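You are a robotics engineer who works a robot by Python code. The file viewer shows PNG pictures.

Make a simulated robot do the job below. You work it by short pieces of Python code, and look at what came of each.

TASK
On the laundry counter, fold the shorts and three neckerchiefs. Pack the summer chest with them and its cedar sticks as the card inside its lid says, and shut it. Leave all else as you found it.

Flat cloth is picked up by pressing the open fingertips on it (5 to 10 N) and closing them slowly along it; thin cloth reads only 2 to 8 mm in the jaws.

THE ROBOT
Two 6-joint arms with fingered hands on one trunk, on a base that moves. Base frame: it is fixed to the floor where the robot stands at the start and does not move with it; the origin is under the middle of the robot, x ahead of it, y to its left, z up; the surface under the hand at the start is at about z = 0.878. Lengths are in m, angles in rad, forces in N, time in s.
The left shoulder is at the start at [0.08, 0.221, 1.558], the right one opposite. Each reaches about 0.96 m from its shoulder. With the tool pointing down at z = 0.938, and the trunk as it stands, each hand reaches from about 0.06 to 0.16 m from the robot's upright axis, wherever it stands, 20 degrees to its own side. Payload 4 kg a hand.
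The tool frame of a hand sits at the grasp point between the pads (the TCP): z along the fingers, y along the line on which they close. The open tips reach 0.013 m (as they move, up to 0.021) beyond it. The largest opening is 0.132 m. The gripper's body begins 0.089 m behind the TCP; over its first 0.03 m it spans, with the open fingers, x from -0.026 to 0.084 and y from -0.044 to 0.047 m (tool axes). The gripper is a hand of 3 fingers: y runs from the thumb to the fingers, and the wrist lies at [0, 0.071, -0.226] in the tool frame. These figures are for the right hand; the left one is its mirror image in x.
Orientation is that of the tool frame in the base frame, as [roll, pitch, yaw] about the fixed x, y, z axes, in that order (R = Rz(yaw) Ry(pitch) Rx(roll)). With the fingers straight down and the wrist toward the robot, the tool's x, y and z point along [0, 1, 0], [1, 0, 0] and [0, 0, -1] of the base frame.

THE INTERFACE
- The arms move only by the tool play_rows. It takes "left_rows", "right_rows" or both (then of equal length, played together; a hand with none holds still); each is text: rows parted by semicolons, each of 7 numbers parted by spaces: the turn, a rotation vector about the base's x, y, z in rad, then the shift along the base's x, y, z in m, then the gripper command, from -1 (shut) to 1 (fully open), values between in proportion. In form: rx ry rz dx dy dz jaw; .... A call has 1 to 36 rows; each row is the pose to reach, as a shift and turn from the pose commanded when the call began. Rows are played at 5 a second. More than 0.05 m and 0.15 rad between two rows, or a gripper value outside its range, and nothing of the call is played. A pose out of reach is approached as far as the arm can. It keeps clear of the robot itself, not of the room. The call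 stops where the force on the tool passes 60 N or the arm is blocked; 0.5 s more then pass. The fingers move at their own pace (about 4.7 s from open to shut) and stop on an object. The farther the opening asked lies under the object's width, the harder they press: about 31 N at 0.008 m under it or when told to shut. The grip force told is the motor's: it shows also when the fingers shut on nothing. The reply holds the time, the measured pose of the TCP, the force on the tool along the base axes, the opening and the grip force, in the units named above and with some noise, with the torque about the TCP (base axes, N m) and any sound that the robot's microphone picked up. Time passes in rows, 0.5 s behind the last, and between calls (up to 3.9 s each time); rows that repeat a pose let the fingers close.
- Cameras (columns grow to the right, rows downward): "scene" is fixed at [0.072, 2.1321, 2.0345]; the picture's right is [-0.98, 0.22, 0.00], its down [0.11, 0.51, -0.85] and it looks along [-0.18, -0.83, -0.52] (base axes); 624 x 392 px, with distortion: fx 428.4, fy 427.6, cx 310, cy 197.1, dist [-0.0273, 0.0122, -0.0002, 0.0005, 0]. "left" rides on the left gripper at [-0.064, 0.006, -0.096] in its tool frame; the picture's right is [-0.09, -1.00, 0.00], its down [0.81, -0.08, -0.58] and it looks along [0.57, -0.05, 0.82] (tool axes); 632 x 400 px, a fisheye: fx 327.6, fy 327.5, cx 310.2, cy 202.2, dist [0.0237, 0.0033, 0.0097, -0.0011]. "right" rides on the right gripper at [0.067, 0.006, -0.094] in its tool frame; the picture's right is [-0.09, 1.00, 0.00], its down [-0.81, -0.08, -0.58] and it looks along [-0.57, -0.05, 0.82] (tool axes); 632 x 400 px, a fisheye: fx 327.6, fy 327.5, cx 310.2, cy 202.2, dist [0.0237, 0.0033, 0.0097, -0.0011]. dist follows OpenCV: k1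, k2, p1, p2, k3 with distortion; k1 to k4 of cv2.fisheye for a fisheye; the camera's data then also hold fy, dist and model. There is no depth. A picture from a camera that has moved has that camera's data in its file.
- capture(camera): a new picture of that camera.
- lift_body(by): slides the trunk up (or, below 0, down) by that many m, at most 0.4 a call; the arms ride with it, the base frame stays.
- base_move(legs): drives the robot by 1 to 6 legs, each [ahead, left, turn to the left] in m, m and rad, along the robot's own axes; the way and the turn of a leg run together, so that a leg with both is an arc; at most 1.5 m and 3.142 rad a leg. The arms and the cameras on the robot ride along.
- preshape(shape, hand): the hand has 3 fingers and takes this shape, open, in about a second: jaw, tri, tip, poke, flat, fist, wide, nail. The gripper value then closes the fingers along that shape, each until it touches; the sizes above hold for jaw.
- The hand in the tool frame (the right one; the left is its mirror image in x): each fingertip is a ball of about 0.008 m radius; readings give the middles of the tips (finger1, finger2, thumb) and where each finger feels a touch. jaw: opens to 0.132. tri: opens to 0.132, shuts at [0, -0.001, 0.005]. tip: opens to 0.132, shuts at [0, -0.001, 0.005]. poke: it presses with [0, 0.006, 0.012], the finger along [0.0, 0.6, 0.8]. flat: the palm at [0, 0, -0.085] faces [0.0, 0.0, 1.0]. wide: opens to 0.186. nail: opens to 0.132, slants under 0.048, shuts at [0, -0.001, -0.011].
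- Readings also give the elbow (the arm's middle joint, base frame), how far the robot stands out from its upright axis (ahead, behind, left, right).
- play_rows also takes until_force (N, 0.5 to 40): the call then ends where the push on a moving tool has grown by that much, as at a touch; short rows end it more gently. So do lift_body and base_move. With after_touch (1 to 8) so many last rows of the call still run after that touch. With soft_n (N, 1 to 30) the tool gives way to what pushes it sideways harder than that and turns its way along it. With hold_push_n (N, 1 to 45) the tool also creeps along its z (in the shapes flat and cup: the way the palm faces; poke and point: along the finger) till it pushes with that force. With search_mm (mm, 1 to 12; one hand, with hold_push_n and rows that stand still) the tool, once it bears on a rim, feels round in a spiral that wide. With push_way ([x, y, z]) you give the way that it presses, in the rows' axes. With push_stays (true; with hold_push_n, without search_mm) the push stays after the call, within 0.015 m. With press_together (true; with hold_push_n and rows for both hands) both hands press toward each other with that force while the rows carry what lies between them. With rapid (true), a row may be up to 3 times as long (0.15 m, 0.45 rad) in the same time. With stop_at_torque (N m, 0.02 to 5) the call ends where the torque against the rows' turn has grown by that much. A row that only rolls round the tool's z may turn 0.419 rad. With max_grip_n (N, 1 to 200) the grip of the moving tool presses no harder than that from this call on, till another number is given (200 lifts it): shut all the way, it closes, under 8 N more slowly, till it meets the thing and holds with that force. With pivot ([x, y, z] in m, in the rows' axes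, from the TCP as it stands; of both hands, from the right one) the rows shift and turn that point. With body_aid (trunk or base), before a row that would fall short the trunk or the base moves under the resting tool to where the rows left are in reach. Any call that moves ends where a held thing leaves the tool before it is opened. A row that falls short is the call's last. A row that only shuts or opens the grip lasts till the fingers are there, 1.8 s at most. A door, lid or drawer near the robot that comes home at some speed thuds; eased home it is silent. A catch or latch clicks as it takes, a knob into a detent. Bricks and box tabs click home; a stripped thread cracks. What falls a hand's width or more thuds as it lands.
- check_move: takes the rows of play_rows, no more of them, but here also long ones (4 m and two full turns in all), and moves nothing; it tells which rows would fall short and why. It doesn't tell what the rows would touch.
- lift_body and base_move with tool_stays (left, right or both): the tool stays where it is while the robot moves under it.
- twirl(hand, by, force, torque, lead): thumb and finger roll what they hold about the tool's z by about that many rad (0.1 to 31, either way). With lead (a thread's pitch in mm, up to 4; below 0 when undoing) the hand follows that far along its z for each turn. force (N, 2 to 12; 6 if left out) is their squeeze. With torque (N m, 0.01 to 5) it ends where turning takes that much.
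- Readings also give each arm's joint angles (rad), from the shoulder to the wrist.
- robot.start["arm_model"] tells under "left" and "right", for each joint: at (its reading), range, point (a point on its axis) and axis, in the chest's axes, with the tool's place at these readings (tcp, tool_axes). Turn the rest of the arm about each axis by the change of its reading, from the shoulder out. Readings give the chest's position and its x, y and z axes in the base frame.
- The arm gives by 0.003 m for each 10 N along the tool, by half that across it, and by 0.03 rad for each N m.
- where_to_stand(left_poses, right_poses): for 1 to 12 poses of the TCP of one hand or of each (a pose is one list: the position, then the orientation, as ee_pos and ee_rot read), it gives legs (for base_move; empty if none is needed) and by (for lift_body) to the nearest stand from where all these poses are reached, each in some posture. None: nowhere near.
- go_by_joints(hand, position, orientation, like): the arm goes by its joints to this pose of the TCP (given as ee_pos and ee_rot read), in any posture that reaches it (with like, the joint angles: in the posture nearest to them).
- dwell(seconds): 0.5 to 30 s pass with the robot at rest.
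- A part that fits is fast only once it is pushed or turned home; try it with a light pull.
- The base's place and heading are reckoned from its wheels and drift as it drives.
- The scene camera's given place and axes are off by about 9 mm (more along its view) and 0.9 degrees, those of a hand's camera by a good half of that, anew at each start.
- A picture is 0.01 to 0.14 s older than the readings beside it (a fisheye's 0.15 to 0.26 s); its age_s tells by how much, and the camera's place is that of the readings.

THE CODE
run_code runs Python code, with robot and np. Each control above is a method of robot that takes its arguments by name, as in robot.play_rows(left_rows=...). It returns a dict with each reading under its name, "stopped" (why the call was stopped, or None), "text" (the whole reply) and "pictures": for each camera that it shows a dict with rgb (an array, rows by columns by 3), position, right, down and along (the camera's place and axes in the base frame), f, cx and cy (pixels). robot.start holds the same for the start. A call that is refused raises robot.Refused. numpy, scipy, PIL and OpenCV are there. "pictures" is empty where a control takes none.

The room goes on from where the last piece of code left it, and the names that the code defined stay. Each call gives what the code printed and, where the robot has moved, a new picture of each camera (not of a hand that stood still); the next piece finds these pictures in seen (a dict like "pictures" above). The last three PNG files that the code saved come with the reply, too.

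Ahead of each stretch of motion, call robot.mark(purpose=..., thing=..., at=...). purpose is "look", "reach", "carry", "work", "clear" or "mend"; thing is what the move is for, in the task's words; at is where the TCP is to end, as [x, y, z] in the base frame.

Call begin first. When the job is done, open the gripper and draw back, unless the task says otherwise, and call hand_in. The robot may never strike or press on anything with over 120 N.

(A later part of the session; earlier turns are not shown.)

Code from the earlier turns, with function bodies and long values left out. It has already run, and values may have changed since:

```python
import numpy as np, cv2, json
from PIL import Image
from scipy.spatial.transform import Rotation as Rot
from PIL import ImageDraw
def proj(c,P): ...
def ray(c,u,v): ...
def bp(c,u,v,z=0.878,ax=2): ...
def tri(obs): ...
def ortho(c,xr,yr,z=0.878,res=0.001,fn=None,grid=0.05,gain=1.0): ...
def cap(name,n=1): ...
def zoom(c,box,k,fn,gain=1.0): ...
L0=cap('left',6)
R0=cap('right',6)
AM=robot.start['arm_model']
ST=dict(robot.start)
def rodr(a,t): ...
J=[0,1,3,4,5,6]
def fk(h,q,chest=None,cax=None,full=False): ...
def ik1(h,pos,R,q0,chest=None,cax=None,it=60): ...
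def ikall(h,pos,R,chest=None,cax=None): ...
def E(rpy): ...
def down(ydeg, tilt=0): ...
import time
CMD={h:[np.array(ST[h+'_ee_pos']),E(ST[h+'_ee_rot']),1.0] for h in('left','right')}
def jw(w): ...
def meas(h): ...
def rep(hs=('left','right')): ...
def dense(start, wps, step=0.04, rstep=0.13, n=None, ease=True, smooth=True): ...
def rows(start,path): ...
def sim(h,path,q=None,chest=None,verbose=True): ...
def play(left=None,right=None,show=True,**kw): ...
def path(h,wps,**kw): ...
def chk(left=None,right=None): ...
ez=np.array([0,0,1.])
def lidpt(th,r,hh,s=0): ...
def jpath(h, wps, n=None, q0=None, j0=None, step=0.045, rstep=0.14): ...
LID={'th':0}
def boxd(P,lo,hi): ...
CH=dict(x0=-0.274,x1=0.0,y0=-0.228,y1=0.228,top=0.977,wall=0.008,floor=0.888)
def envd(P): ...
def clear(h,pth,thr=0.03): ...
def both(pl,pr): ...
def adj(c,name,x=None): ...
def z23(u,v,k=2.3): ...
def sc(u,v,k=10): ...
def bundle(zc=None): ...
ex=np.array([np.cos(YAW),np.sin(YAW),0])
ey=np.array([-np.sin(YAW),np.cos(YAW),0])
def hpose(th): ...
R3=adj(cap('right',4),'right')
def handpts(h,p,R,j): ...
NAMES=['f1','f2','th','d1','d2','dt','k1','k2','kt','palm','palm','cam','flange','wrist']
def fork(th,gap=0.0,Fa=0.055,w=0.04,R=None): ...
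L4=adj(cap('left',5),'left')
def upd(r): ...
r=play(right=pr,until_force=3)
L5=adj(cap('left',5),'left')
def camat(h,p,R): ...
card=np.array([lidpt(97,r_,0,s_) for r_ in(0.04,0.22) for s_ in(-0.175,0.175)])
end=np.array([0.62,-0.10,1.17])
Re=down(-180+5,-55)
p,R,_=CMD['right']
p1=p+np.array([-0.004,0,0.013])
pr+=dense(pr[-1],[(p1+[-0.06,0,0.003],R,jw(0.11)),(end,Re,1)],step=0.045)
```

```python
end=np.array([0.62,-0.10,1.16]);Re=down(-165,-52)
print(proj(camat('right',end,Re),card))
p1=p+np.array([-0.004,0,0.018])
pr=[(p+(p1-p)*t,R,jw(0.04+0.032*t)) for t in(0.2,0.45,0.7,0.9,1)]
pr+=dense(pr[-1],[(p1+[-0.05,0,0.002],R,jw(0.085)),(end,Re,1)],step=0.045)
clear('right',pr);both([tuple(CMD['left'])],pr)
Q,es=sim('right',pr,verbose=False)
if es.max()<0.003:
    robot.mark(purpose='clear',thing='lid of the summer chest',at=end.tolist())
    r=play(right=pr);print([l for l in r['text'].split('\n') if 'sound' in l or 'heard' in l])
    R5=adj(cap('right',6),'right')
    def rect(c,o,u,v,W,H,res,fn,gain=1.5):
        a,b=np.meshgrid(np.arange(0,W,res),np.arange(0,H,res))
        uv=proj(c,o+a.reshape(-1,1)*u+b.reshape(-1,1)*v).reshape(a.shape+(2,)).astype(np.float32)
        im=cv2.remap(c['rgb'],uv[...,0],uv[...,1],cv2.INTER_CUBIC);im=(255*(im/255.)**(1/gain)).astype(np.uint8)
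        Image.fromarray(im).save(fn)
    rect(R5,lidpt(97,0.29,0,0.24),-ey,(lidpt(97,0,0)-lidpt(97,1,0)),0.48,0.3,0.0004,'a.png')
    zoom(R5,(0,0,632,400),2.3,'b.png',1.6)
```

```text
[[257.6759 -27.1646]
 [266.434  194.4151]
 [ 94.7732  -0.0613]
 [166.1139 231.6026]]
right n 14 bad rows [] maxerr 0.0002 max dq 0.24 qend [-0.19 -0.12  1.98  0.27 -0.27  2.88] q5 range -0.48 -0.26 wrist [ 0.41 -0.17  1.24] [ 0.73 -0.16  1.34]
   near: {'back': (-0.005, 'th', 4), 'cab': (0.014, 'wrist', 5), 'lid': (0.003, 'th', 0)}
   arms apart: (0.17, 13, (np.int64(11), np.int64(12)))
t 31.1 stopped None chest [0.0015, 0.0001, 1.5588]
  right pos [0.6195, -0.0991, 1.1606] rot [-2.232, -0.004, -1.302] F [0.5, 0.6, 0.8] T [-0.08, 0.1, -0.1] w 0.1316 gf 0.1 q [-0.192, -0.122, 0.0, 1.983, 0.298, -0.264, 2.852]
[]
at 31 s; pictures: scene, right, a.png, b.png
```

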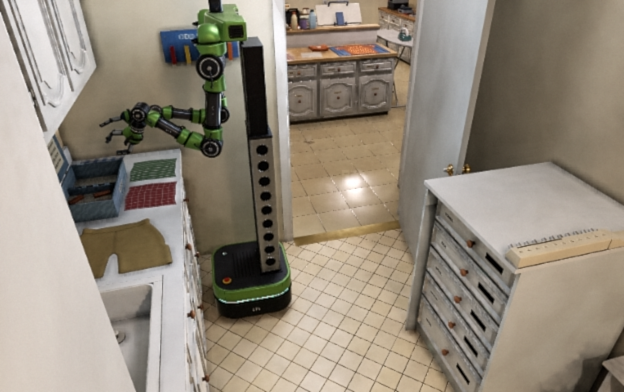

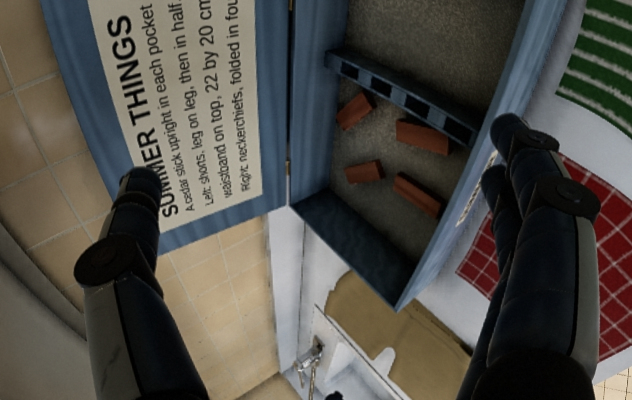

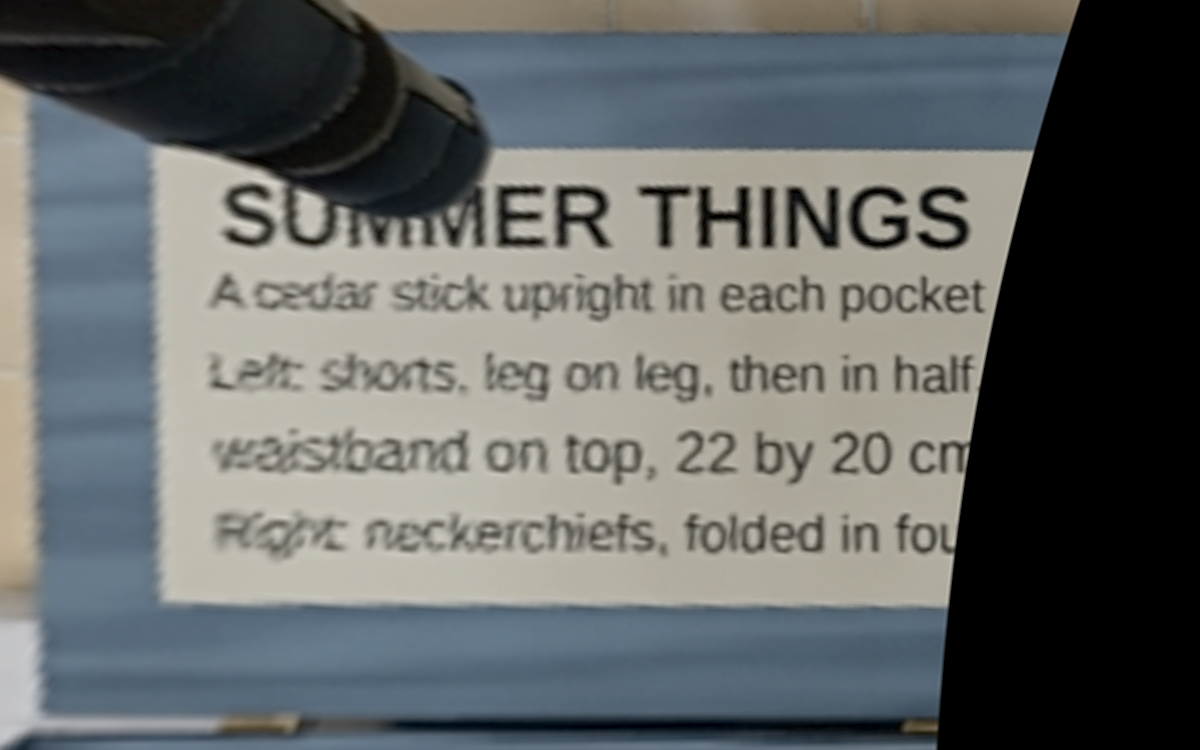

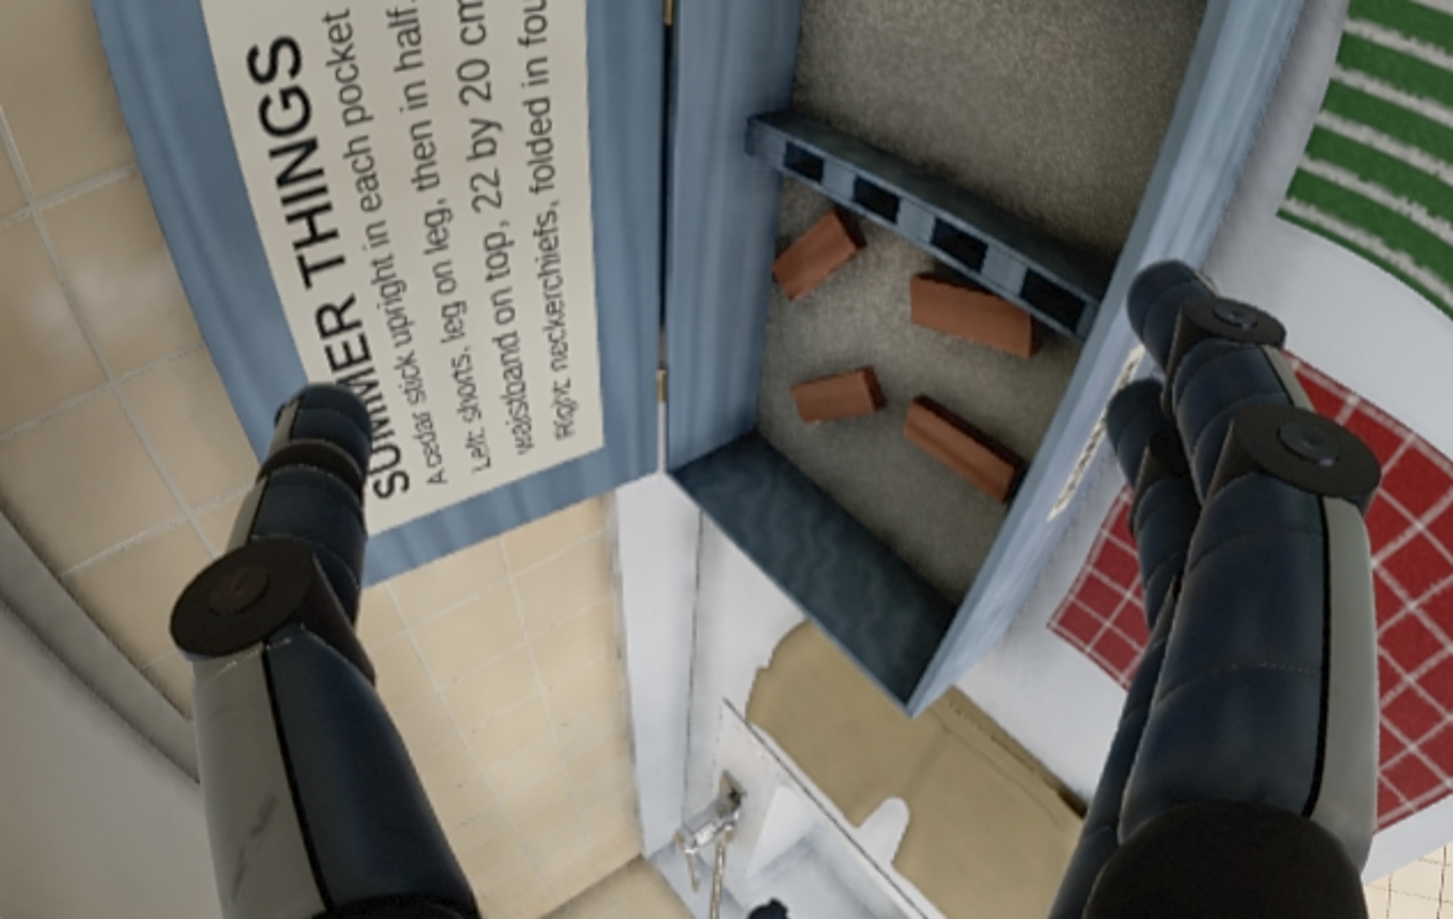

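```python
R5=adj(cap('right',16),'right');L5=adj(cap('left',16),'left')
def zoomg(c,box,k,fn,gain=1.6,step=10):
    im=zoom(c,box,k,fn,gain);d=ImageDraw.Draw(im,'RGBA')
    for u in range(int(np.ceil(box[0]/step))*step,box[2],step):
        x=(u-box[0]+0.5)*k;d.line([(x,0),(x,8)],fill=(255,255,0,255));d.text((x+2,8),str(u),fill=(255,255,0,255))
    for v in range(int(np.ceil(box[1]/step))*step,box[3],step):
        y=(v-box[1]+0.5)*k;d.line([(0,y),(8,y)],fill=(255,255,0,255));d.text((10,y-5),str(v),fill=(255,255,0,255))
    im.save(fn);return im
zoomg(R5,(315,40,495,230),7,'a.png',2.0);zoomg(L5,(350,0,520,170),7,'b.png',1.8)
```

```text
at 31 s; pictures: a.png, b.png
```

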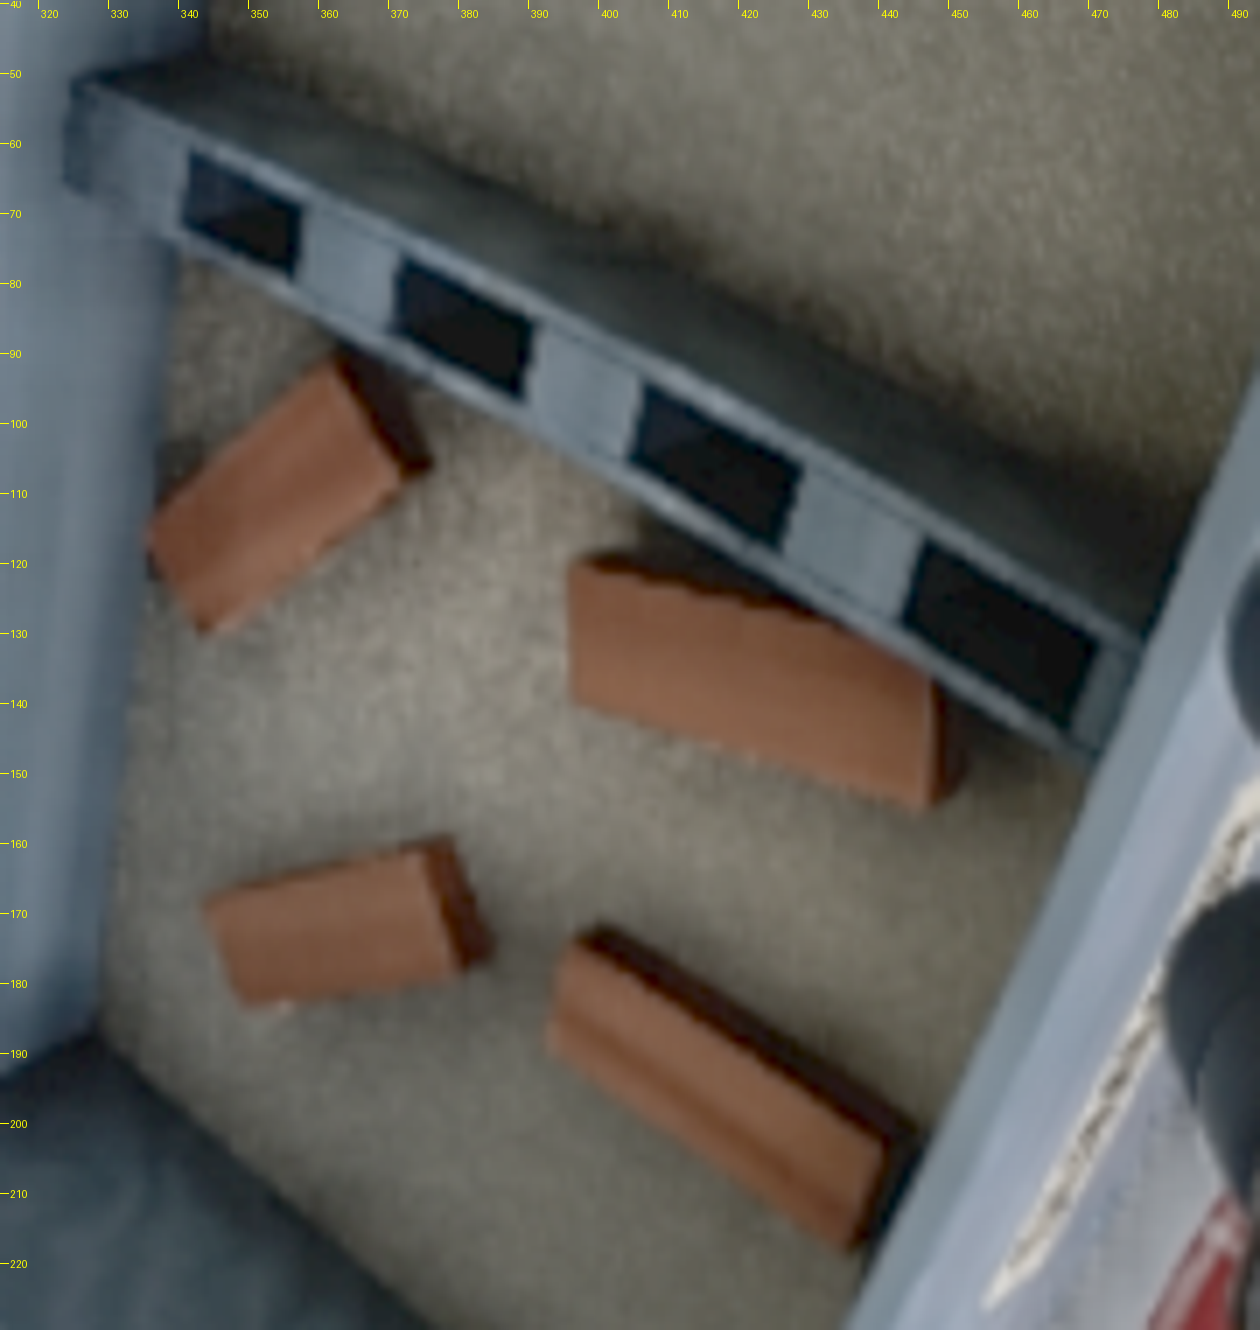

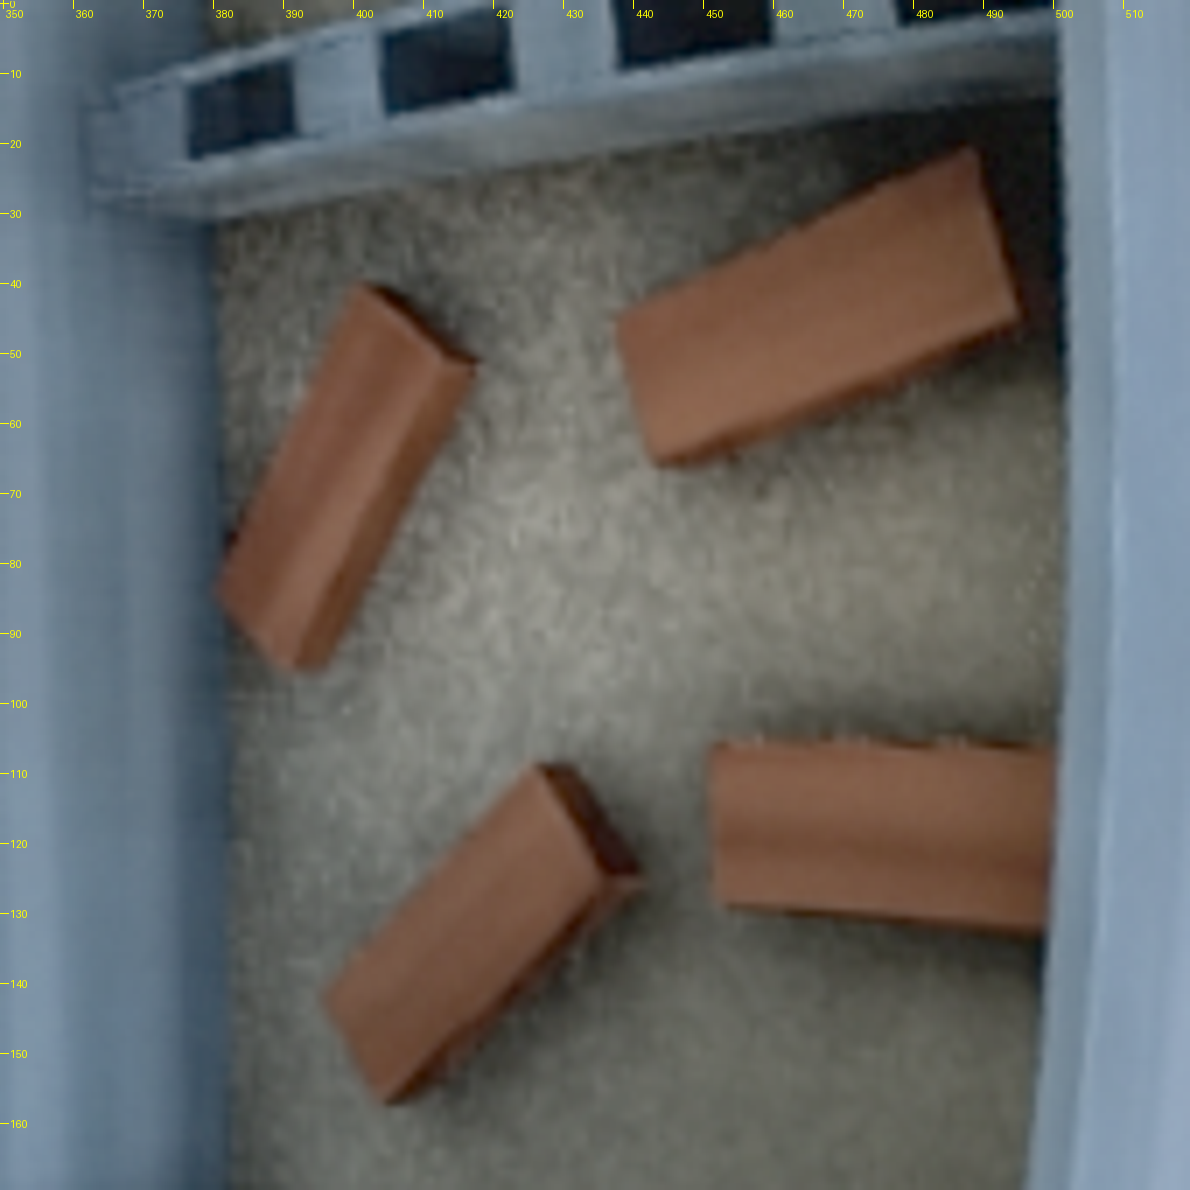

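```python
def zz(box,k): return lambda u,v:(box[0]+(u+0.5)/k-0.5,box[1]+(v+0.5)/k-0.5)
a=zz((315,40),7);b=zz((350,0),7)
pairs={'A1':((332,360),(358,283)),'A2':((402,476),(443,358)),'A3':((203,637),(288,672)),'A4':((143,535),(213,597)),'A2b':((433,465),(480,362)),
'B1':((568,568),(614,322)),'B2':((572,702),(653,464)),'B3':((926,812),(1022,312)),'B4':((933,680),(972,146)),
'C1':((420,850),(535,766)),'C2':((455,975),(607,878)),'C3':((243,1008),(385,1104)),'C4':((200,908),(320,995)),'C2b':((492,957),(643,880)),
'D1':((568,942),(710,746)),'D2':((545,1045),(714,903)),
'p4a':((190,150),(186,88)),'p4b':((302,206),(293,62)),'p4c':((296,278),(298,143)),'p4d':((181,218),(189,161)),
'p3a':((400,255),(381,37)),'p3c':((524,400),(513,90)),'p3d':((390,330),(385,115)),'p2d':((629,455),(618,70)),'p2c':((782,546),(773,43)),'p1d':((900,618),(897,26)),'divL':((62,180),(85,195))}
TP={}
for n,(x,y) in pairs.items():
    p,e=tri([(R5,*a(*x)),(L5,*b(*y))]);TP[n]=p;print(n,p,'%.4f'%e[0])
for s in'ABC': print(s,[round(float(np.linalg.norm(TP[s+str(i)]-TP[s+str(i%4+1)])),4) for i in range(1,5)])
print(np.linalg.norm(TP['D1']-TP['D2']))
```

```text
A1 [0.8314 0.0323 0.8985] 0.0009
A2 [0.8092 0.0486 0.8966] 0.0009
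A3 [0.8534 0.1152 0.898 ] 0.0005
A4 [0.8763 0.0997 0.8994] 0.0008
A2b [0.8091 0.0487 0.8866] 0.0005
B1 [0.7633 0.0431 0.8993] 0.0007
B2 [0.7543 0.0693 0.8986] 0.0006
B3 [0.6781 0.0421 0.899 ] 0.0005
B4 [0.6844 0.0159 0.9043] 0.0007
C1 [0.782  0.1283 0.8966] 0.0011
C2 [0.7609 0.1471 0.8999] 0.0000
C3 [0.8177 0.2039 0.8992] 0.0003
C4 [0.8358 0.1832 0.9021] 0.0007
C2b [0.7613 0.1482 0.8876] 0.0005
D1 [0.7378 0.1195 0.8996] 0.0007
D2 [0.7354 0.1478 0.8987] 0.0006
p4a [ 0.8554 -0.0087  0.9231] 0.0011
p4b [ 0.8243 -0.0097  0.9227] 0.0005
p4c [0.8253 0.0063 0.9203] 0.0009
p4d [0.8565 0.0066 0.9219] 0.0010
p3a [ 0.799  -0.011   0.9234] 0.0007
p3c [0.767  0.0029 0.922 ] 0.0010
p3d [0.7985 0.0042 0.9229] 0.0009
p2d [0.7438 0.0016 0.9211] 0.0008
p2c [0.7108 0.0004 0.9215] 0.0009
p1d [ 0.687  -0.0003  0.9212] 0.0010
divL [0.8886 0.0106 0.9247] 0.0007
A [0.0276, 0.08, 0.0276, 0.081]
B [0.0277, 0.081, 0.0274, 0.0837]
C [0.0285, 0.0803, 0.0276, 0.0771]
0.02841053913487408
at 31 s; pictures: none, as the robot has not moved
```

```python
S5=adj(cap('scene',10),'scene')
ortho(S5,(0.28,0.95),(0.25,0.9),z=0.886,res=0.0007,fn='a.png',gain=1.2)
ortho(R3,(0.28,0.95),(0.25,0.9),z=0.886,res=0.0007,fn='b.png',gain=1.5)
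ortho(L5,(0.28,0.95),(0.25,0.9),z=0.886,res=0.0007,fn='c.png',gain=1.2)
```

```text
at 31 s; pictures: a.png, b.png, c.png
```

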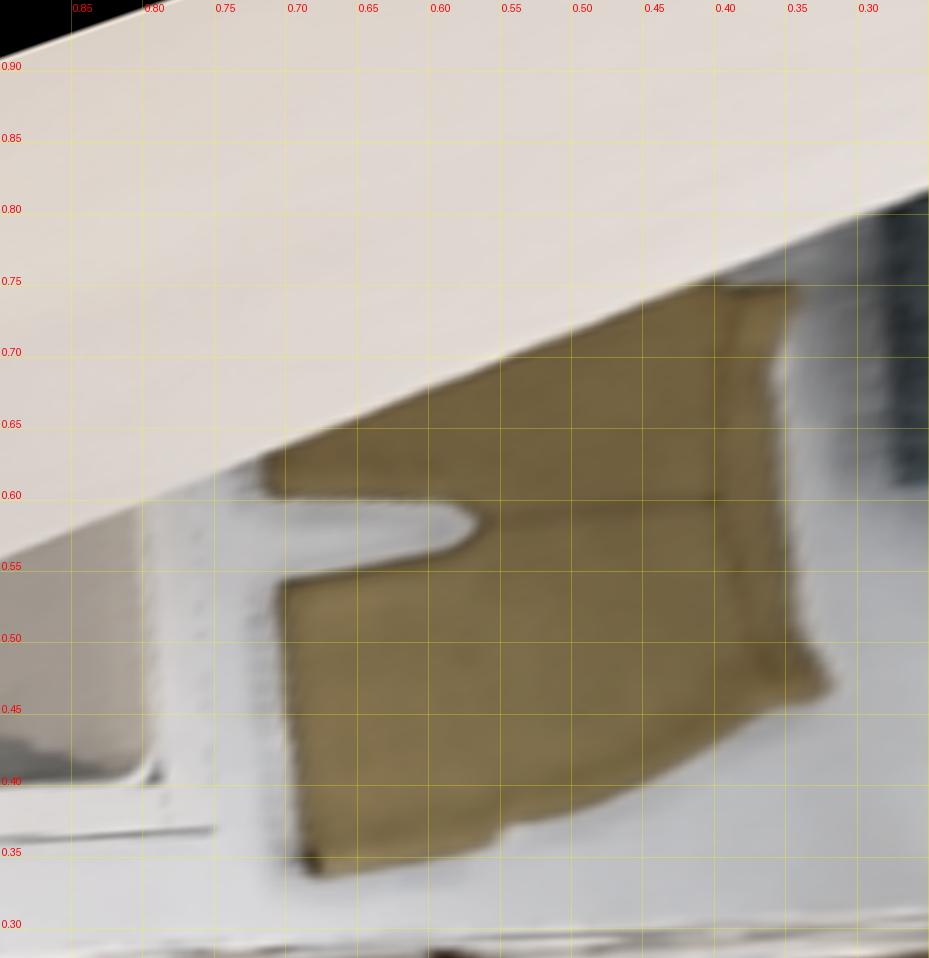

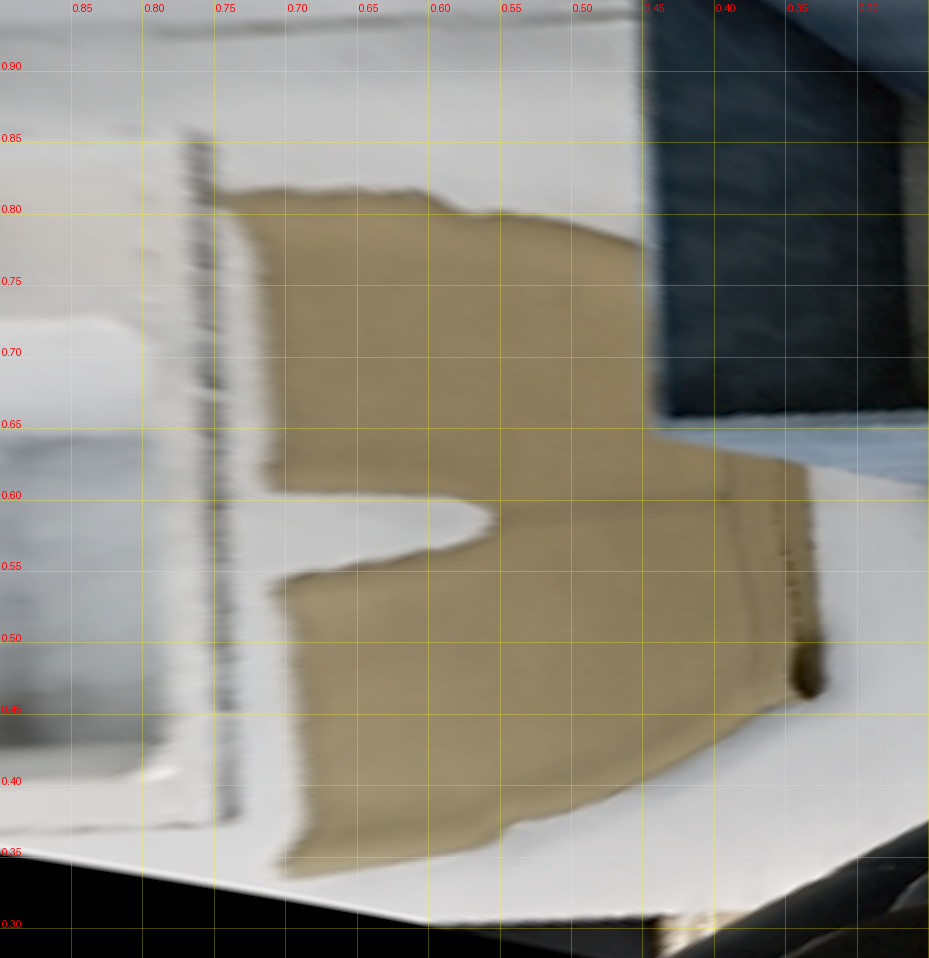

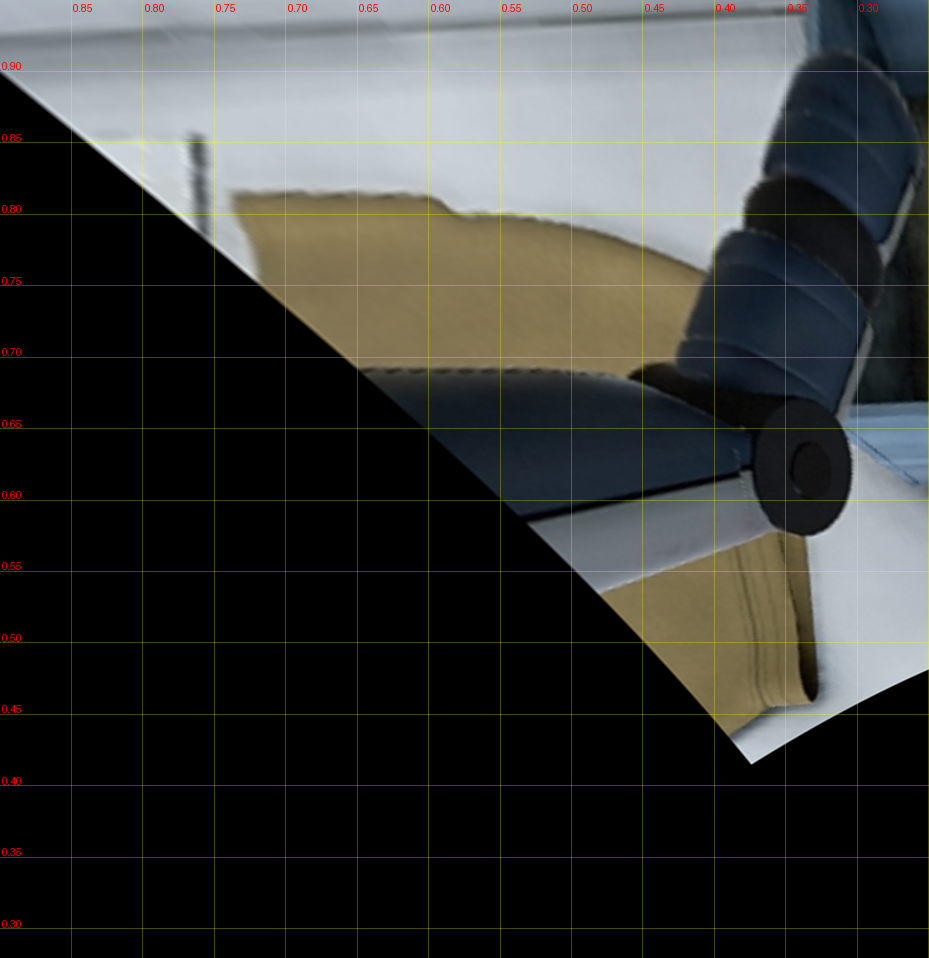

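```python
robot.mark(purpose='reach',thing='cedar stick',at=[0.785,0.15,0.895])
r=robot.preshape(shape='tip',hand='left');upd(r);CMD['left'][2]=1.0
print(r['text'])
print('rim',[ (n,bp(R5,*a(*p_),0.978)) for n,p_ in(('in',(1093,770)),('out',(1138,790)),('in2',(850,1320)),('out2',(895,1325)))])
print('rimL',[ (n,bp(L5,*b(*p_),0.978)) for n,p_ in(('in',(1062,300)),('out',(1112,300)))])
print('floor corner',bp(R5,*a(98,1030),0.887),bp(R5,*a(180,250),0.887),bp(R5,*a(210,50),0.887),bp(L5,*b(215,230),0.887),bp(L5,*b(230,1000),0.887))
```

```text
time: 32.0
left_ee_pos: [0.5784, 0.1303, 1.1909]
left_ee_rot: [2.059, -0.001, 1.309]
left_ft_force: [-0.3, 0.0, -2.1]
left_wrist_torque: [-0.04, -0.36, -0.02]
left_grip_width: 0.1316
left_gripper_force: 0.0
left_shape: tip
left_fingertips: [[-0.012, 0.0735, 0.006], [0.0127, 0.0728, 0.0059], [0.0002, -0.0745, 0.0044]]
left_joint angles: [-0.141, 0.016, 0.0, 2.199, 0.045, -1.833, -0.099]
left_elbow: [0.124, 0.215, 1.183]
right_ee_pos: [0.6195, -0.0993, 1.1606]
right_ee_rot: [-2.232, -0.004, -1.302]
right_ft_force: [0.5, 0.6, 0.8]
right_wrist_torque: [-0.09, 0.09, -0.08]
right_grip_width: 0.1316
right_gripper_force: 0.0
right_shape: jaw
right_fingertips: [[0.0126, 0.0743, 0.0047], [-0.0121, 0.0743, 0.0055], [0.0, -0.0746, 0.0036]]
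right_joint angles: [-0.192, -0.12, 0.0, 1.983, 0.3, -0.265, 2.85]
right_elbow: [0.073, -0.222, 1.181]
trunk travel left (down, up): [-0.81, 0.03]
robot x, y, heading: [-0.0019, 0.0013, -0.006]
stands out: [0.68, 0.29, 0.3, 0.3]
chest position: [0.0012, -0.0, 1.5588]
chest axes: [[1.0, 0.0, -0.0008], [0.0, 1.0, 0.0], [0.0008, 0.0, 1.0]]
rim [('in', array([ 0.6298, -0.032 ,  0.978 ])), ('out', array([ 0.6235, -0.0335,  0.978 ])), ('in2', array([0.6247, 0.0701, 0.978 ])), ('out2', array([0.6181, 0.0646, 0.978 ]))]
rimL [('in', array([0.6271, 0.0507, 0.978 ])), ('out', array([0.6202, 0.0506, 0.978 ]))]
floor corner [0.8765 0.2666 0.887 ] [0.8886 0.0349 0.887 ] [ 0.888  -0.0129  0.887 ] [0.8907 0.0151 0.887 ] [0.8835 0.1945 0.887 ]
at 32 s; pictures: scene, left
```

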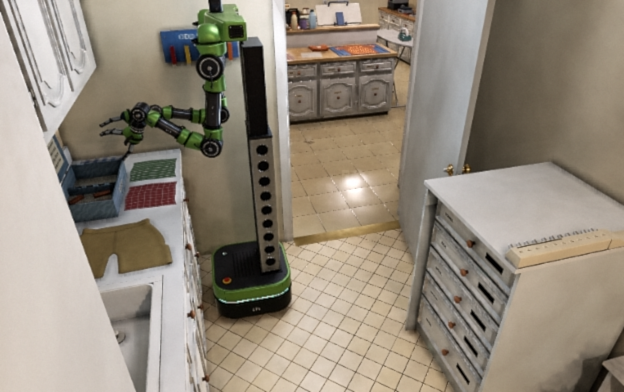

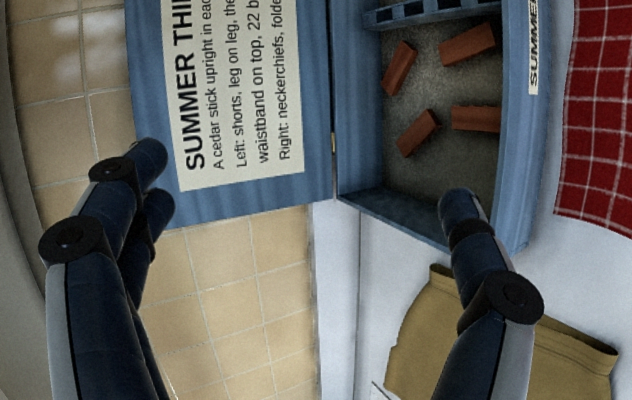

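```python
CH.update(x0=-0.275,x1=0.0,wall=0.007,top=0.978);LID['th']=97
FZ=0.887
STK={'A':(np.array([0.8426,0.0740,0.893]),56.4),'B':(np.array([0.7200,0.0426,0.893]),19.6),'C':(np.array([0.7991,0.1656,0.893]),45.0),'D':(np.array([0.6968,0.1302,0.893]),5.0)}
POC={4:np.array([0.8404,-0.0012,0.922]),3:np.array([0.7835,-0.0036,0.922]),2:np.array([0.7272,-0.006,0.922]),1:np.array([0.671,-0.0085,0.922])}
_envd=envd
def envd(P):
    o=_envd(P);C=np.stack([(P-POC[4])@ex,(P-POC[4])@ey,P[:,2]],1)
    o['div']=boxd(C,[-0.21,-0.012,0.8],[0.05,0.012,0.922]);return o
def hv(d): return np.array([np.cos(np.radians(d)),np.sin(np.radians(d)),0])
def stickgrip(c,hd,al=20,off=-0.024,beta=0,low=0.0005):
    u=hv(hd);w=np.cross(ez,u);al=np.radians(al)
    z=np.sin(al)*u-np.cos(al)*ez;R=np.stack([np.cross(w,z),w,z],1);R=rodr(u,np.radians(beta))@R
    tip=c+off*u;tip[2]=FZ+0.008+0.012*abs(np.sin(al))+low
    return tip-0.005*R[:,2],R
def Rstick(hd): u=hv(hd);return np.stack([u,np.cross(ez,u),ez],1)   # columns: long axis (to the lower end), width, face normal
RUP=np.stack([-ez,-ex,np.cross(-ez,-ex)],1)
def insert_pose(pg,Rg,c,hd,poc,depth):
    M=RUP@Rstick(hd).T;cen=poc+ez*(0.04-depth)
    return cen+M@(pg-c),M@Rg
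def report(h,p,R,w,q0,czs=(1.2,1.25,1.3,1.35,1.4,1.45)):
    P,r_=handpts(h,p,R,jw(w));e=envd(P)
    print('  ',p,{k:(round(float((d-r_).min()),3),NAMES[(d-r_).argmin()]) for k,d in e.items() if (d-r_).min()<0.02 and k!='counter'})
    for cz in czs:
        ch=np.array([0.002,0,cz]);q,e=ik1(h,p,R,q0,ch,it=100)
        print('     ',cz,np.round(q[J],2) if e<1e-3 else '-',fk(h,q,ch,full=True)[2][3].round(2) if e<1e-3 else '')
for s,pk in(('A',4),('C',3),('B',2)):
    c,hd=STK[s];pg,Rg=stickgrip(c,hd);print(s);report('left',pg,Rg,0.042,[0,0.6,0,0.8,0.5,-1.2,2.0])
    pi,Ri=insert_pose(pg,Rg,c,hd,POC[pk],0.022);report('left',pi,Ri,0.032,[0,0.6,0,0.8,1.2,-1.2,1.5])
```

```text
A
   [0.8284 0.0526 0.9043] {'chest': (0.018, 'kt'), 'div': (0.006, 'dt')}
      1.2 [-0.29  1.03  0.88 -0.07 -1.15  2.72] [0.41 0.12 1.04]
      1.25 [-0.29  0.99  0.81 -0.07 -1.04  2.73] [0.4  0.13 1.07]
      1.3 [-0.29  0.97  0.7  -0.08 -0.91  2.74] [0.4  0.13 1.12]
      1.35 [-0.29  1.01  0.48 -0.09 -0.73  2.76] [0.4  0.12 1.18]
      1.4 - 
      1.45 - 
   [0.8399 0.0101 0.9657] {'chest': (-0.007, 'kt'), 'lid': (-0.002, 'kt')}
      1.2 - 
      1.25 - 
      1.3 - 
      1.35 - 
      1.4 - 
      1.45 - 
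C
   [0.7809 0.1474 0.9043] {}
      1.2 [-0.13  0.79  1.35  0.19 -1.4   2.4 ] [0.37 0.18 0.96]
      1.25 [-0.13  0.73  1.3   0.19 -1.29  2.38] [0.36 0.18 1.  ]
      1.3 [-0.13  0.69  1.23  0.2  -1.18  2.35] [0.35 0.19 1.03]
      1.35 [-0.13  0.66  1.14  0.21 -1.06  2.33] [0.34 0.19 1.08]
      1.4 [-0.13  0.65  1.01  0.23 -0.92  2.29] [0.34 0.19 1.12]
      1.45 [-0.13  0.67  0.82  0.27 -0.77  2.23] [0.34 0.19 1.18]
   [0.783  0.0077 0.9657] {}
      1.2 - 
      1.25 - 
      1.3 - 
      1.35 - 
      1.4 [-0.01  1.03  0.04  1.7  -0.77  2.47] [0.42 0.22 1.24]
      1.45 - 
B
   [0.6958 0.034  0.9043] {'chest': (0.012, 'palm'), 'div': (-0.014, 'dt')}
      1.2 [-0.27  0.64  1.63  0.38 -1.6   2.21] [0.33 0.15 0.92]
      1.25 [-0.27  0.57  1.59  0.38 -1.49  2.16] [0.31 0.16 0.96]
      1.3 [-0.27  0.52  1.53  0.39 -1.38  2.12] [0.29 0.16 0.99]
      1.35 [-0.27  0.48  1.45  0.4  -1.27  2.07] [0.28 0.17 1.03]
      1.4 [-0.27  0.45  1.34  0.42 -1.14  2.01] [0.27 0.17 1.08]
      1.45 [-0.27  0.45  1.2   0.45 -1.02  1.94] [0.27 0.17 1.13]
   [0.7267 0.0053 0.9657] {'chest': (0.018, 'wrist')}
      1.2 - 
      1.25 - 
      1.3 - 
      1.35 - 
      1.4 - 
      1.45 [-0.01  0.61  0.72  1.44 -0.76  2.83] [0.32 0.22 1.16]
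at 32 s; pictures: none, as the robot has not moved
```

```python
from scipy.optimize import minimize
def rgrip(gam,dep=0.013):
    # right tool in the stick's frame at the pocket (stick: columns down, width, normal), tool y = -ey
    g=np.radians(gam);z=np.sin(g)*ex-np.cos(g)*ez;y=-ey;R=np.stack([np.cross(y,z),y,z],1)
    return ez*(0.04-dep)-0.005*z,R     # relative to the upright stick's centre
def hpts(h,p,R,j,q,ch):
    P,r=handpts(h,p,R,j);pts=fk(h,q,ch,full=True)[2]
    return np.vstack([P]+[pts[3]+(pts[5]-pts[3])*t for t in(0,.25,.5,.75)]),np.r_[r,0.065,0.045,0.04,0.045]
ch=np.array([0.002,0,1.30])
GAM={4:42,3:36,2:32,1:22}
for pk in POC:
    o,R=rgrip(GAM[pk]);p=POC[pk]+ez*(0.04-0.033)+o
    print(pk);report('right',p,R,0.025,[0,0.6,0,0.8,0.7,-1.4,1.3],czs=(1.25,1.3,1.35,1.4))
PICK={'A':dict(al=8,off=-0.020,beta=0),'C':dict(al=0,off=0.022),'B':dict(al=0,off=0.022,beta=-7),'D':dict(al=0,off=0.022)}
for s in PICK:
    c,hd=STK[s];pg,Rg=stickgrip(c,hd,**PICK[s]);print(s,Rg[:,2]);report('left',pg,Rg,0.038,[0,0.6,0,0.8,0.5,-1.2,2.0],czs=(1.25,1.3,1.35,1.4))
```

```text
4
   [ 0.8371 -0.0013  0.9597] {'div': (0.019, 'f2')}
      1.25 [-0.23  0.82  1.18  0.6  -1.23  1.51] [ 0.37 -0.15  1.02]
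      1.3 [-0.23  0.77  1.11  0.63 -1.14  1.44] [ 0.36 -0.16  1.06]
      1.35 [-0.23  0.75  1.01  0.67 -1.04  1.35] [ 0.36 -0.16  1.1 ]
      1.4 [-0.23  0.75  0.87  0.73 -0.93  1.24] [ 0.35 -0.16  1.15]
3
   [ 0.7806 -0.0037  0.96  ] {}
      1.25 [-0.24  0.73  1.4   0.58 -1.41  1.66] [ 0.35 -0.15  0.99]
      1.3 [-0.24  0.67  1.34  0.59 -1.32  1.6 ] [ 0.34 -0.16  1.03]
      1.35 [-0.24  0.63  1.26  0.61 -1.22  1.53] [ 0.32 -0.16  1.07]
      1.4 [-0.24  0.61  1.16  0.65 -1.12  1.44] [ 0.32 -0.16  1.11]
2
   [ 0.7246 -0.0061  0.9602] {}
      1.25 [-0.26  0.64  1.6   0.57 -1.55  1.77] [ 0.33 -0.16  0.97]
      1.3 [-0.26  0.57  1.55  0.58 -1.46  1.71] [ 0.31 -0.16  1.  ]
      1.35 [-0.26  0.52  1.48  0.59 -1.36  1.65] [ 0.29 -0.16  1.04]
      1.4 [-0.26  0.49  1.39  0.61 -1.25  1.57] [ 0.28 -0.17  1.09]
1
   [ 0.6691 -0.0086  0.9606] {'chest': (0.012, 'k2')}
      1.25 [-0.27  0.62  1.69  0.61 -1.74  1.94] [ 0.32 -0.16  0.97]
      1.3 [-0.27  0.55  1.65  0.6  -1.65  1.87] [ 0.3  -0.16  1.  ]
      1.35 [-0.27  0.49  1.59  0.6  -1.55  1.81] [ 0.28 -0.17  1.04]
      1.4 [-0.27  0.44  1.51  0.6  -1.45  1.74] [ 0.27 -0.17  1.08]
A [ 0.077   0.1159 -0.9903]
   [0.8311 0.0568 0.9021] {'chest': (0.01, 'kt'), 'div': (0.013, 'dt')}
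      1.25 [-0.22  1.08  0.66  0.15 -1.04  2.7 ] [0.42 0.14 1.11]
      1.3 [-0.22  1.09  0.5   0.17 -0.89  2.67] [0.42 0.14 1.16]
      1.35 - 
      1.4 - 
C [ 0.  0. -1.]
   [0.8147 0.1812 0.9005] {'chest': (0.018, 'cam'), 'lid': (0.016, 'cam')}
      1.25 [ 0.02  1.04  0.74  0.5  -1.29  2.32] [0.42 0.23 1.09]
      1.3 [ 0.02  1.03  0.61  0.52 -1.17  2.25] [0.42 0.23 1.14]
      1.35 [ 0.02  1.12  0.29  0.59 -0.97  2.11] [0.43 0.23 1.22]
      1.4 - 
B [ 0.0409 -0.1148 -0.9925]
   [0.7405 0.0506 0.9005] {'div': (-0.001, 'dt')}
      1.25 [-0.12  0.83  1.13  0.71 -1.52  2.16] [0.38 0.18 1.02]
      1.3 [-0.12  0.79  1.05  0.72 -1.43  2.09] [0.37 0.18 1.06]
      1.35 [-0.12  0.77  0.93  0.74 -1.34  2.  ] [0.37 0.19 1.11]
      1.4 [-0.12  0.78  0.77  0.77 -1.22  1.89] [0.37 0.18 1.16]
D [ 0.  0. -1.]
   [0.7187 0.1321 0.9005] {}
      1.25 [-0.03  0.84  1.14  0.72 -1.81  1.92] [0.38 0.21 1.03]
      1.3 [-0.03  0.8   1.06  0.7  -1.72  1.85] [0.37 0.21 1.06]
      1.35 [-0.03  0.77  0.96  0.69 -1.62  1.76] [0.37 0.21 1.11]
      1.4 [-0.03  0.78  0.8   0.69 -1.51  1.67] [0.37 0.21 1.16]
at 32 s; pictures: none, as the robot has not moved
```

```python
def T4(p,R): T=np.eye(4);T[:3,:3]=R;T[:3,3]=p;return T
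def pr_(T): return T[:3,3].copy(),T[:3,:3].copy()
inv=np.linalg.inv
def upright(sd,sn):
    u=-ez*sd;n=ey*sn;return np.stack([u,np.cross(n,u),n],1)
Wq=np.array([2,2,0,1.5,1,1,.7])
def plan_ho(s,pk,sn,x0,verbose=True):
    c,hd=STK[s];pg,Rg=stickgrip(c,hd,**PICK[s]);TS=T4(c,Rstick(hd));TL=inv(TS)@T4(pg,Rg)
    sd=np.sign(PICK[s]['off']);TU=T4(POC[pk]+ez*0.05,upright(sd,sn));o,R=rgrip(GAM[pk]);TR=inv(TU)@T4(TU[:3,3]+o,R)
    ql0,_=ik1('left',pg,Rg,[0,0.6,0,0.8,0.5,-1.2,2.0],ch);qr0,_=ik1('right',*pr_(TU@TR),[0,0.6,0,0.8,0.7,-1.4,1.3],ch)
    rgL=np.array(AM['left']['range'])
    def ev(x):
        T=T4(x[:3],Rot.from_rotvec(x[3:]).as_matrix()@TS[:3,:3]);pl,Rl=pr_(T@TL);pr,Rr=pr_(T@TR)
        ql,e1=ik1('left',pl,Rl,ql0,ch,25);qr,e2=ik1('right',pr,Rr,qr0,ch,25)
        A,ra=hpts('left',pl,Rl,jw(0.028),ql,ch);B,rb=hpts('right',pr-0.0*Rr[:,2],Rr,jw(0.03),qr,ch)
        m=min(min((d-ra).min() for d in envd(A).values()),min((d-rb).min() for d in envd(B).values()))
        lim=min(np.minimum(q-rgL[:,0],rgL[:,1]-q)[J].min() for q in(ql,qr));sing=min(abs(ql[5]),abs(qr[5]))
        rot=(Rot.from_matrix(Rl@Rg.T).magnitude(),Rot.from_matrix(Rr@(TU@TR)[:3,:3].T).magnitude())
        cost=np.sum(((ql-ql0)*Wq)**2)*.5+np.sum(((qr-qr0)*Wq)**2)*.5+rot[0]**2+rot[1]**2+300*(e1+e2)+3000*max(0,0.03-m)**2+50*max(0,0.2-lim)**2+20*max(0,0.35-sing)**2+1000*max(0,1.04-x[2])**2
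        return cost,T,ql,qr,m,lim,rot,(A,ra,B,rb)
    r=minimize(lambda x:ev(x)[0],x0,method='Powell',options=dict(maxfev=500,xtol=1e-2,ftol=1e-2))
    cost,T,ql,qr,m,lim,rot,(A,ra,B,rb)=ev(r.x);D=np.linalg.norm(A[:,None]-B[None],axis=2)-ra[:,None]-rb[None]
    print(s,pk,sn,'cost %.2f'%cost,r.x.round(2),'ql',ql[J].round(2),'qr',qr[J].round(2),'env %.3f lim %.2f'%(m,lim),np.round(rot,2),'apart %.3f'%D.min(),np.unravel_index(D.argmin(),D.shape),'down',(T[:3,0]*sd).round(2),'zL',(T@TL)[:3,2].round(2),'zR',(T@TR)[:3,2].round(2))
    return dict(T=T,TL=TL,TR=TR,TU=TU,ql=ql,qr=qr,ql0=ql0,qr0=qr0,cost=cost,sd=sd,sn=sn)
t0=time.time();HO={}
for sn in(1,-1):
    HO['C',sn]=plan_ho('C',3,sn,np.r_[0.7,0.03,1.06,-0.7,0,0.6])
    Ra=Rot.from_matrix(rodr([1,0,0],-0.8)@rodr(ez,-2.3)).as_rotvec()
    HO['A',sn]=plan_ho('A',4,sn,np.r_[0.7,0.03,1.06,Ra])
    Ra=Rot.from_matrix(rodr([0,1,0],-1.2)@rodr(ez,-1.2)).as_rotvec()
    HO['A2',sn]=plan_ho('A',4,sn,np.r_[0.7,0.03,1.06,Ra])
print(time.time()-t0)
```

```text
Traceback (most recent call last):
  File "code34", line 22, in <lambda>
    r=minimize(lambda x:ev(x)[0],x0,method='Powell',options=dict(maxfev=500,xtol=1e-2,ftol=1e-2))
                        ~~^^^
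  File "code34", line 15, in ev
    ql,e1=ik1('left',pl,Rl,ql0,ch,25);qr,e2=ik1('right',pr,Rr,qr0,ch,25)
          ~~~^^^^^^^^^^^^^^^^^^^^^^^^
  File "code5", line 24, in ik1
    p,Rt,pts,axs=fk(h,q,chest,cax,True)
                 ~~^^^^^^^^^^^^^^^^^^^^
  File "code5", line 18, in fk
    pos=cax@(R@np.array(m['tcp'])+t)+chest;Rt=cax@R@np.array(m['tool_axes']).T
        ~~~^^~~~~~~~~~~~~~~~~~~~~~~~
ValueError: matmul: Input operand 0 does not have enough dimensions (has 0, gufunc core with signature (n?,k),(k,m?)->(n?,m?) requires 1)
at 32 s; pictures: none, as the robot has not moved
```

```python
_ik1=ik1
def ik1(h,pos,R,q0,chest=None,cax=None,it=60):
    if cax is not None and np.ndim(cax)==0: it=cax;cax=None
    return _ik1(h,pos,R,q0,chest,cax,it)
t0=time.time();HO={}
for sn in(1,-1):
    HO['C',sn]=plan_ho('C',3,sn,np.r_[0.7,0.03,1.06,-0.7,0,0.6])
    Ra=Rot.from_matrix(rodr([1,0,0],-0.8)@rodr(ez,-2.3)).as_rotvec()
    HO['A',sn]=plan_ho('A',4,sn,np.r_[0.7,0.03,1.06,Ra])
    Ra=Rot.from_matrix(rodr([0,1,0],-1.2)@rodr(ez,-1.2)).as_rotvec()
    HO['A2',sn]=plan_ho('A',4,sn,np.r_[0.7,0.03,1.06,Ra])
print(time.time()-t0)
```

```text
C 3 1 cost 2.74 [ 0.81  0.24  1.07 -0.9   0.31  0.55] ql [ 0.32  1.2   0.44  1.14 -1.23  2.82] qr [-0.49  0.83  1.17  0.82 -0.68  1.81] env 0.030 lim 0.18 [1.1  0.66] apart 0.025 (np.int64(0), np.int64(1)) down [ 0.17  0.58 -0.8 ] zL [-0.03 -0.81 -0.59] zR [ 0.72  0.39 -0.58]
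A 4 1 cost 8.28 [ 0.76 -0.08  1.05 -0.26 -1.11 -1.61] ql [-0.11  0.78  1.05  1.44 -1.67  0.76] qr [ 0.09  1.1   0.71  1.37 -1.84  1.41] env 0.077 lim 0.17 [1.98 0.81] apart 0.030 (np.int64(1), np.int64(2)) down [-0.51  0.32 -0.8 ] zL [ 0.43 -0.8  -0.42] zR [ 0.14  0.62 -0.77]
A 4 1 cost 8.11 [ 0.76 -0.07  1.03 -0.36 -1.   -1.73] ql [-0.09  0.92  0.81  1.41 -1.82  0.71] qr [ 0.1   1.    0.84  1.42 -1.73  1.54] env 0.073 lim 0.18 [2.03 0.83] apart 0.030 (np.int64(1), np.int64(2)) down [-0.52  0.43 -0.73] zL [ 0.29 -0.82 -0.5 ] zR [ 0.16  0.64 -0.75]
C 3 -1 cost 15.83 [ 0.72  0.08  1.21 -1.39 -1.98  1.57] ql [-0.53  0.72  1.07  0.91  1.82  2.67] qr [-0.43  1.03  1.58  0.1  -1.51  2.86] env 0.028 lim 0.14 [2.88 0.97] apart 0.028 (np.int64(16), np.int64(14)) down [-0.    0.53 -0.85] zL [0.69 0.61 0.38] zR [ 0.42  0.08 -0.9 ]
A 4 -1 cost 5.50 [ 0.69 -0.28  1.04  0.15 -0.23 -0.37] ql [-0.82  1.11  0.83 -0.23 -1.12  2.87] qr [-0.25  0.99  0.77 -0.75 -1.88  1.95] env 0.033 lim 0.13 [0.46 1.62] apart -0.033 (np.int64(15), np.int64(14)) down [-0.78 -0.56 -0.27] zL [ 0.36  0.19 -0.92] zR [-0.2  -0.97 -0.16]
A 4 -1 cost 4.18 [ 0.75 -0.01  1.15  0.91 -0.5   0.15] ql [-0.67  0.97  1.02 -1.08 -1.28  2.84] qr [-0.51  1.08  1.22 -0.26 -1.73  1.95] env 0.027 lim 0.17 [1.05 0.7 ] apart -0.084 (np.int64(15), np.int64(14)) down [-0.21 -0.46 -0.86] zL [ 0.38  0.84 -0.38] zR [ 0.46 -0.62 -0.64]
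24.9699444770813
at 32 s; pictures: none, as the robot has not moved
```

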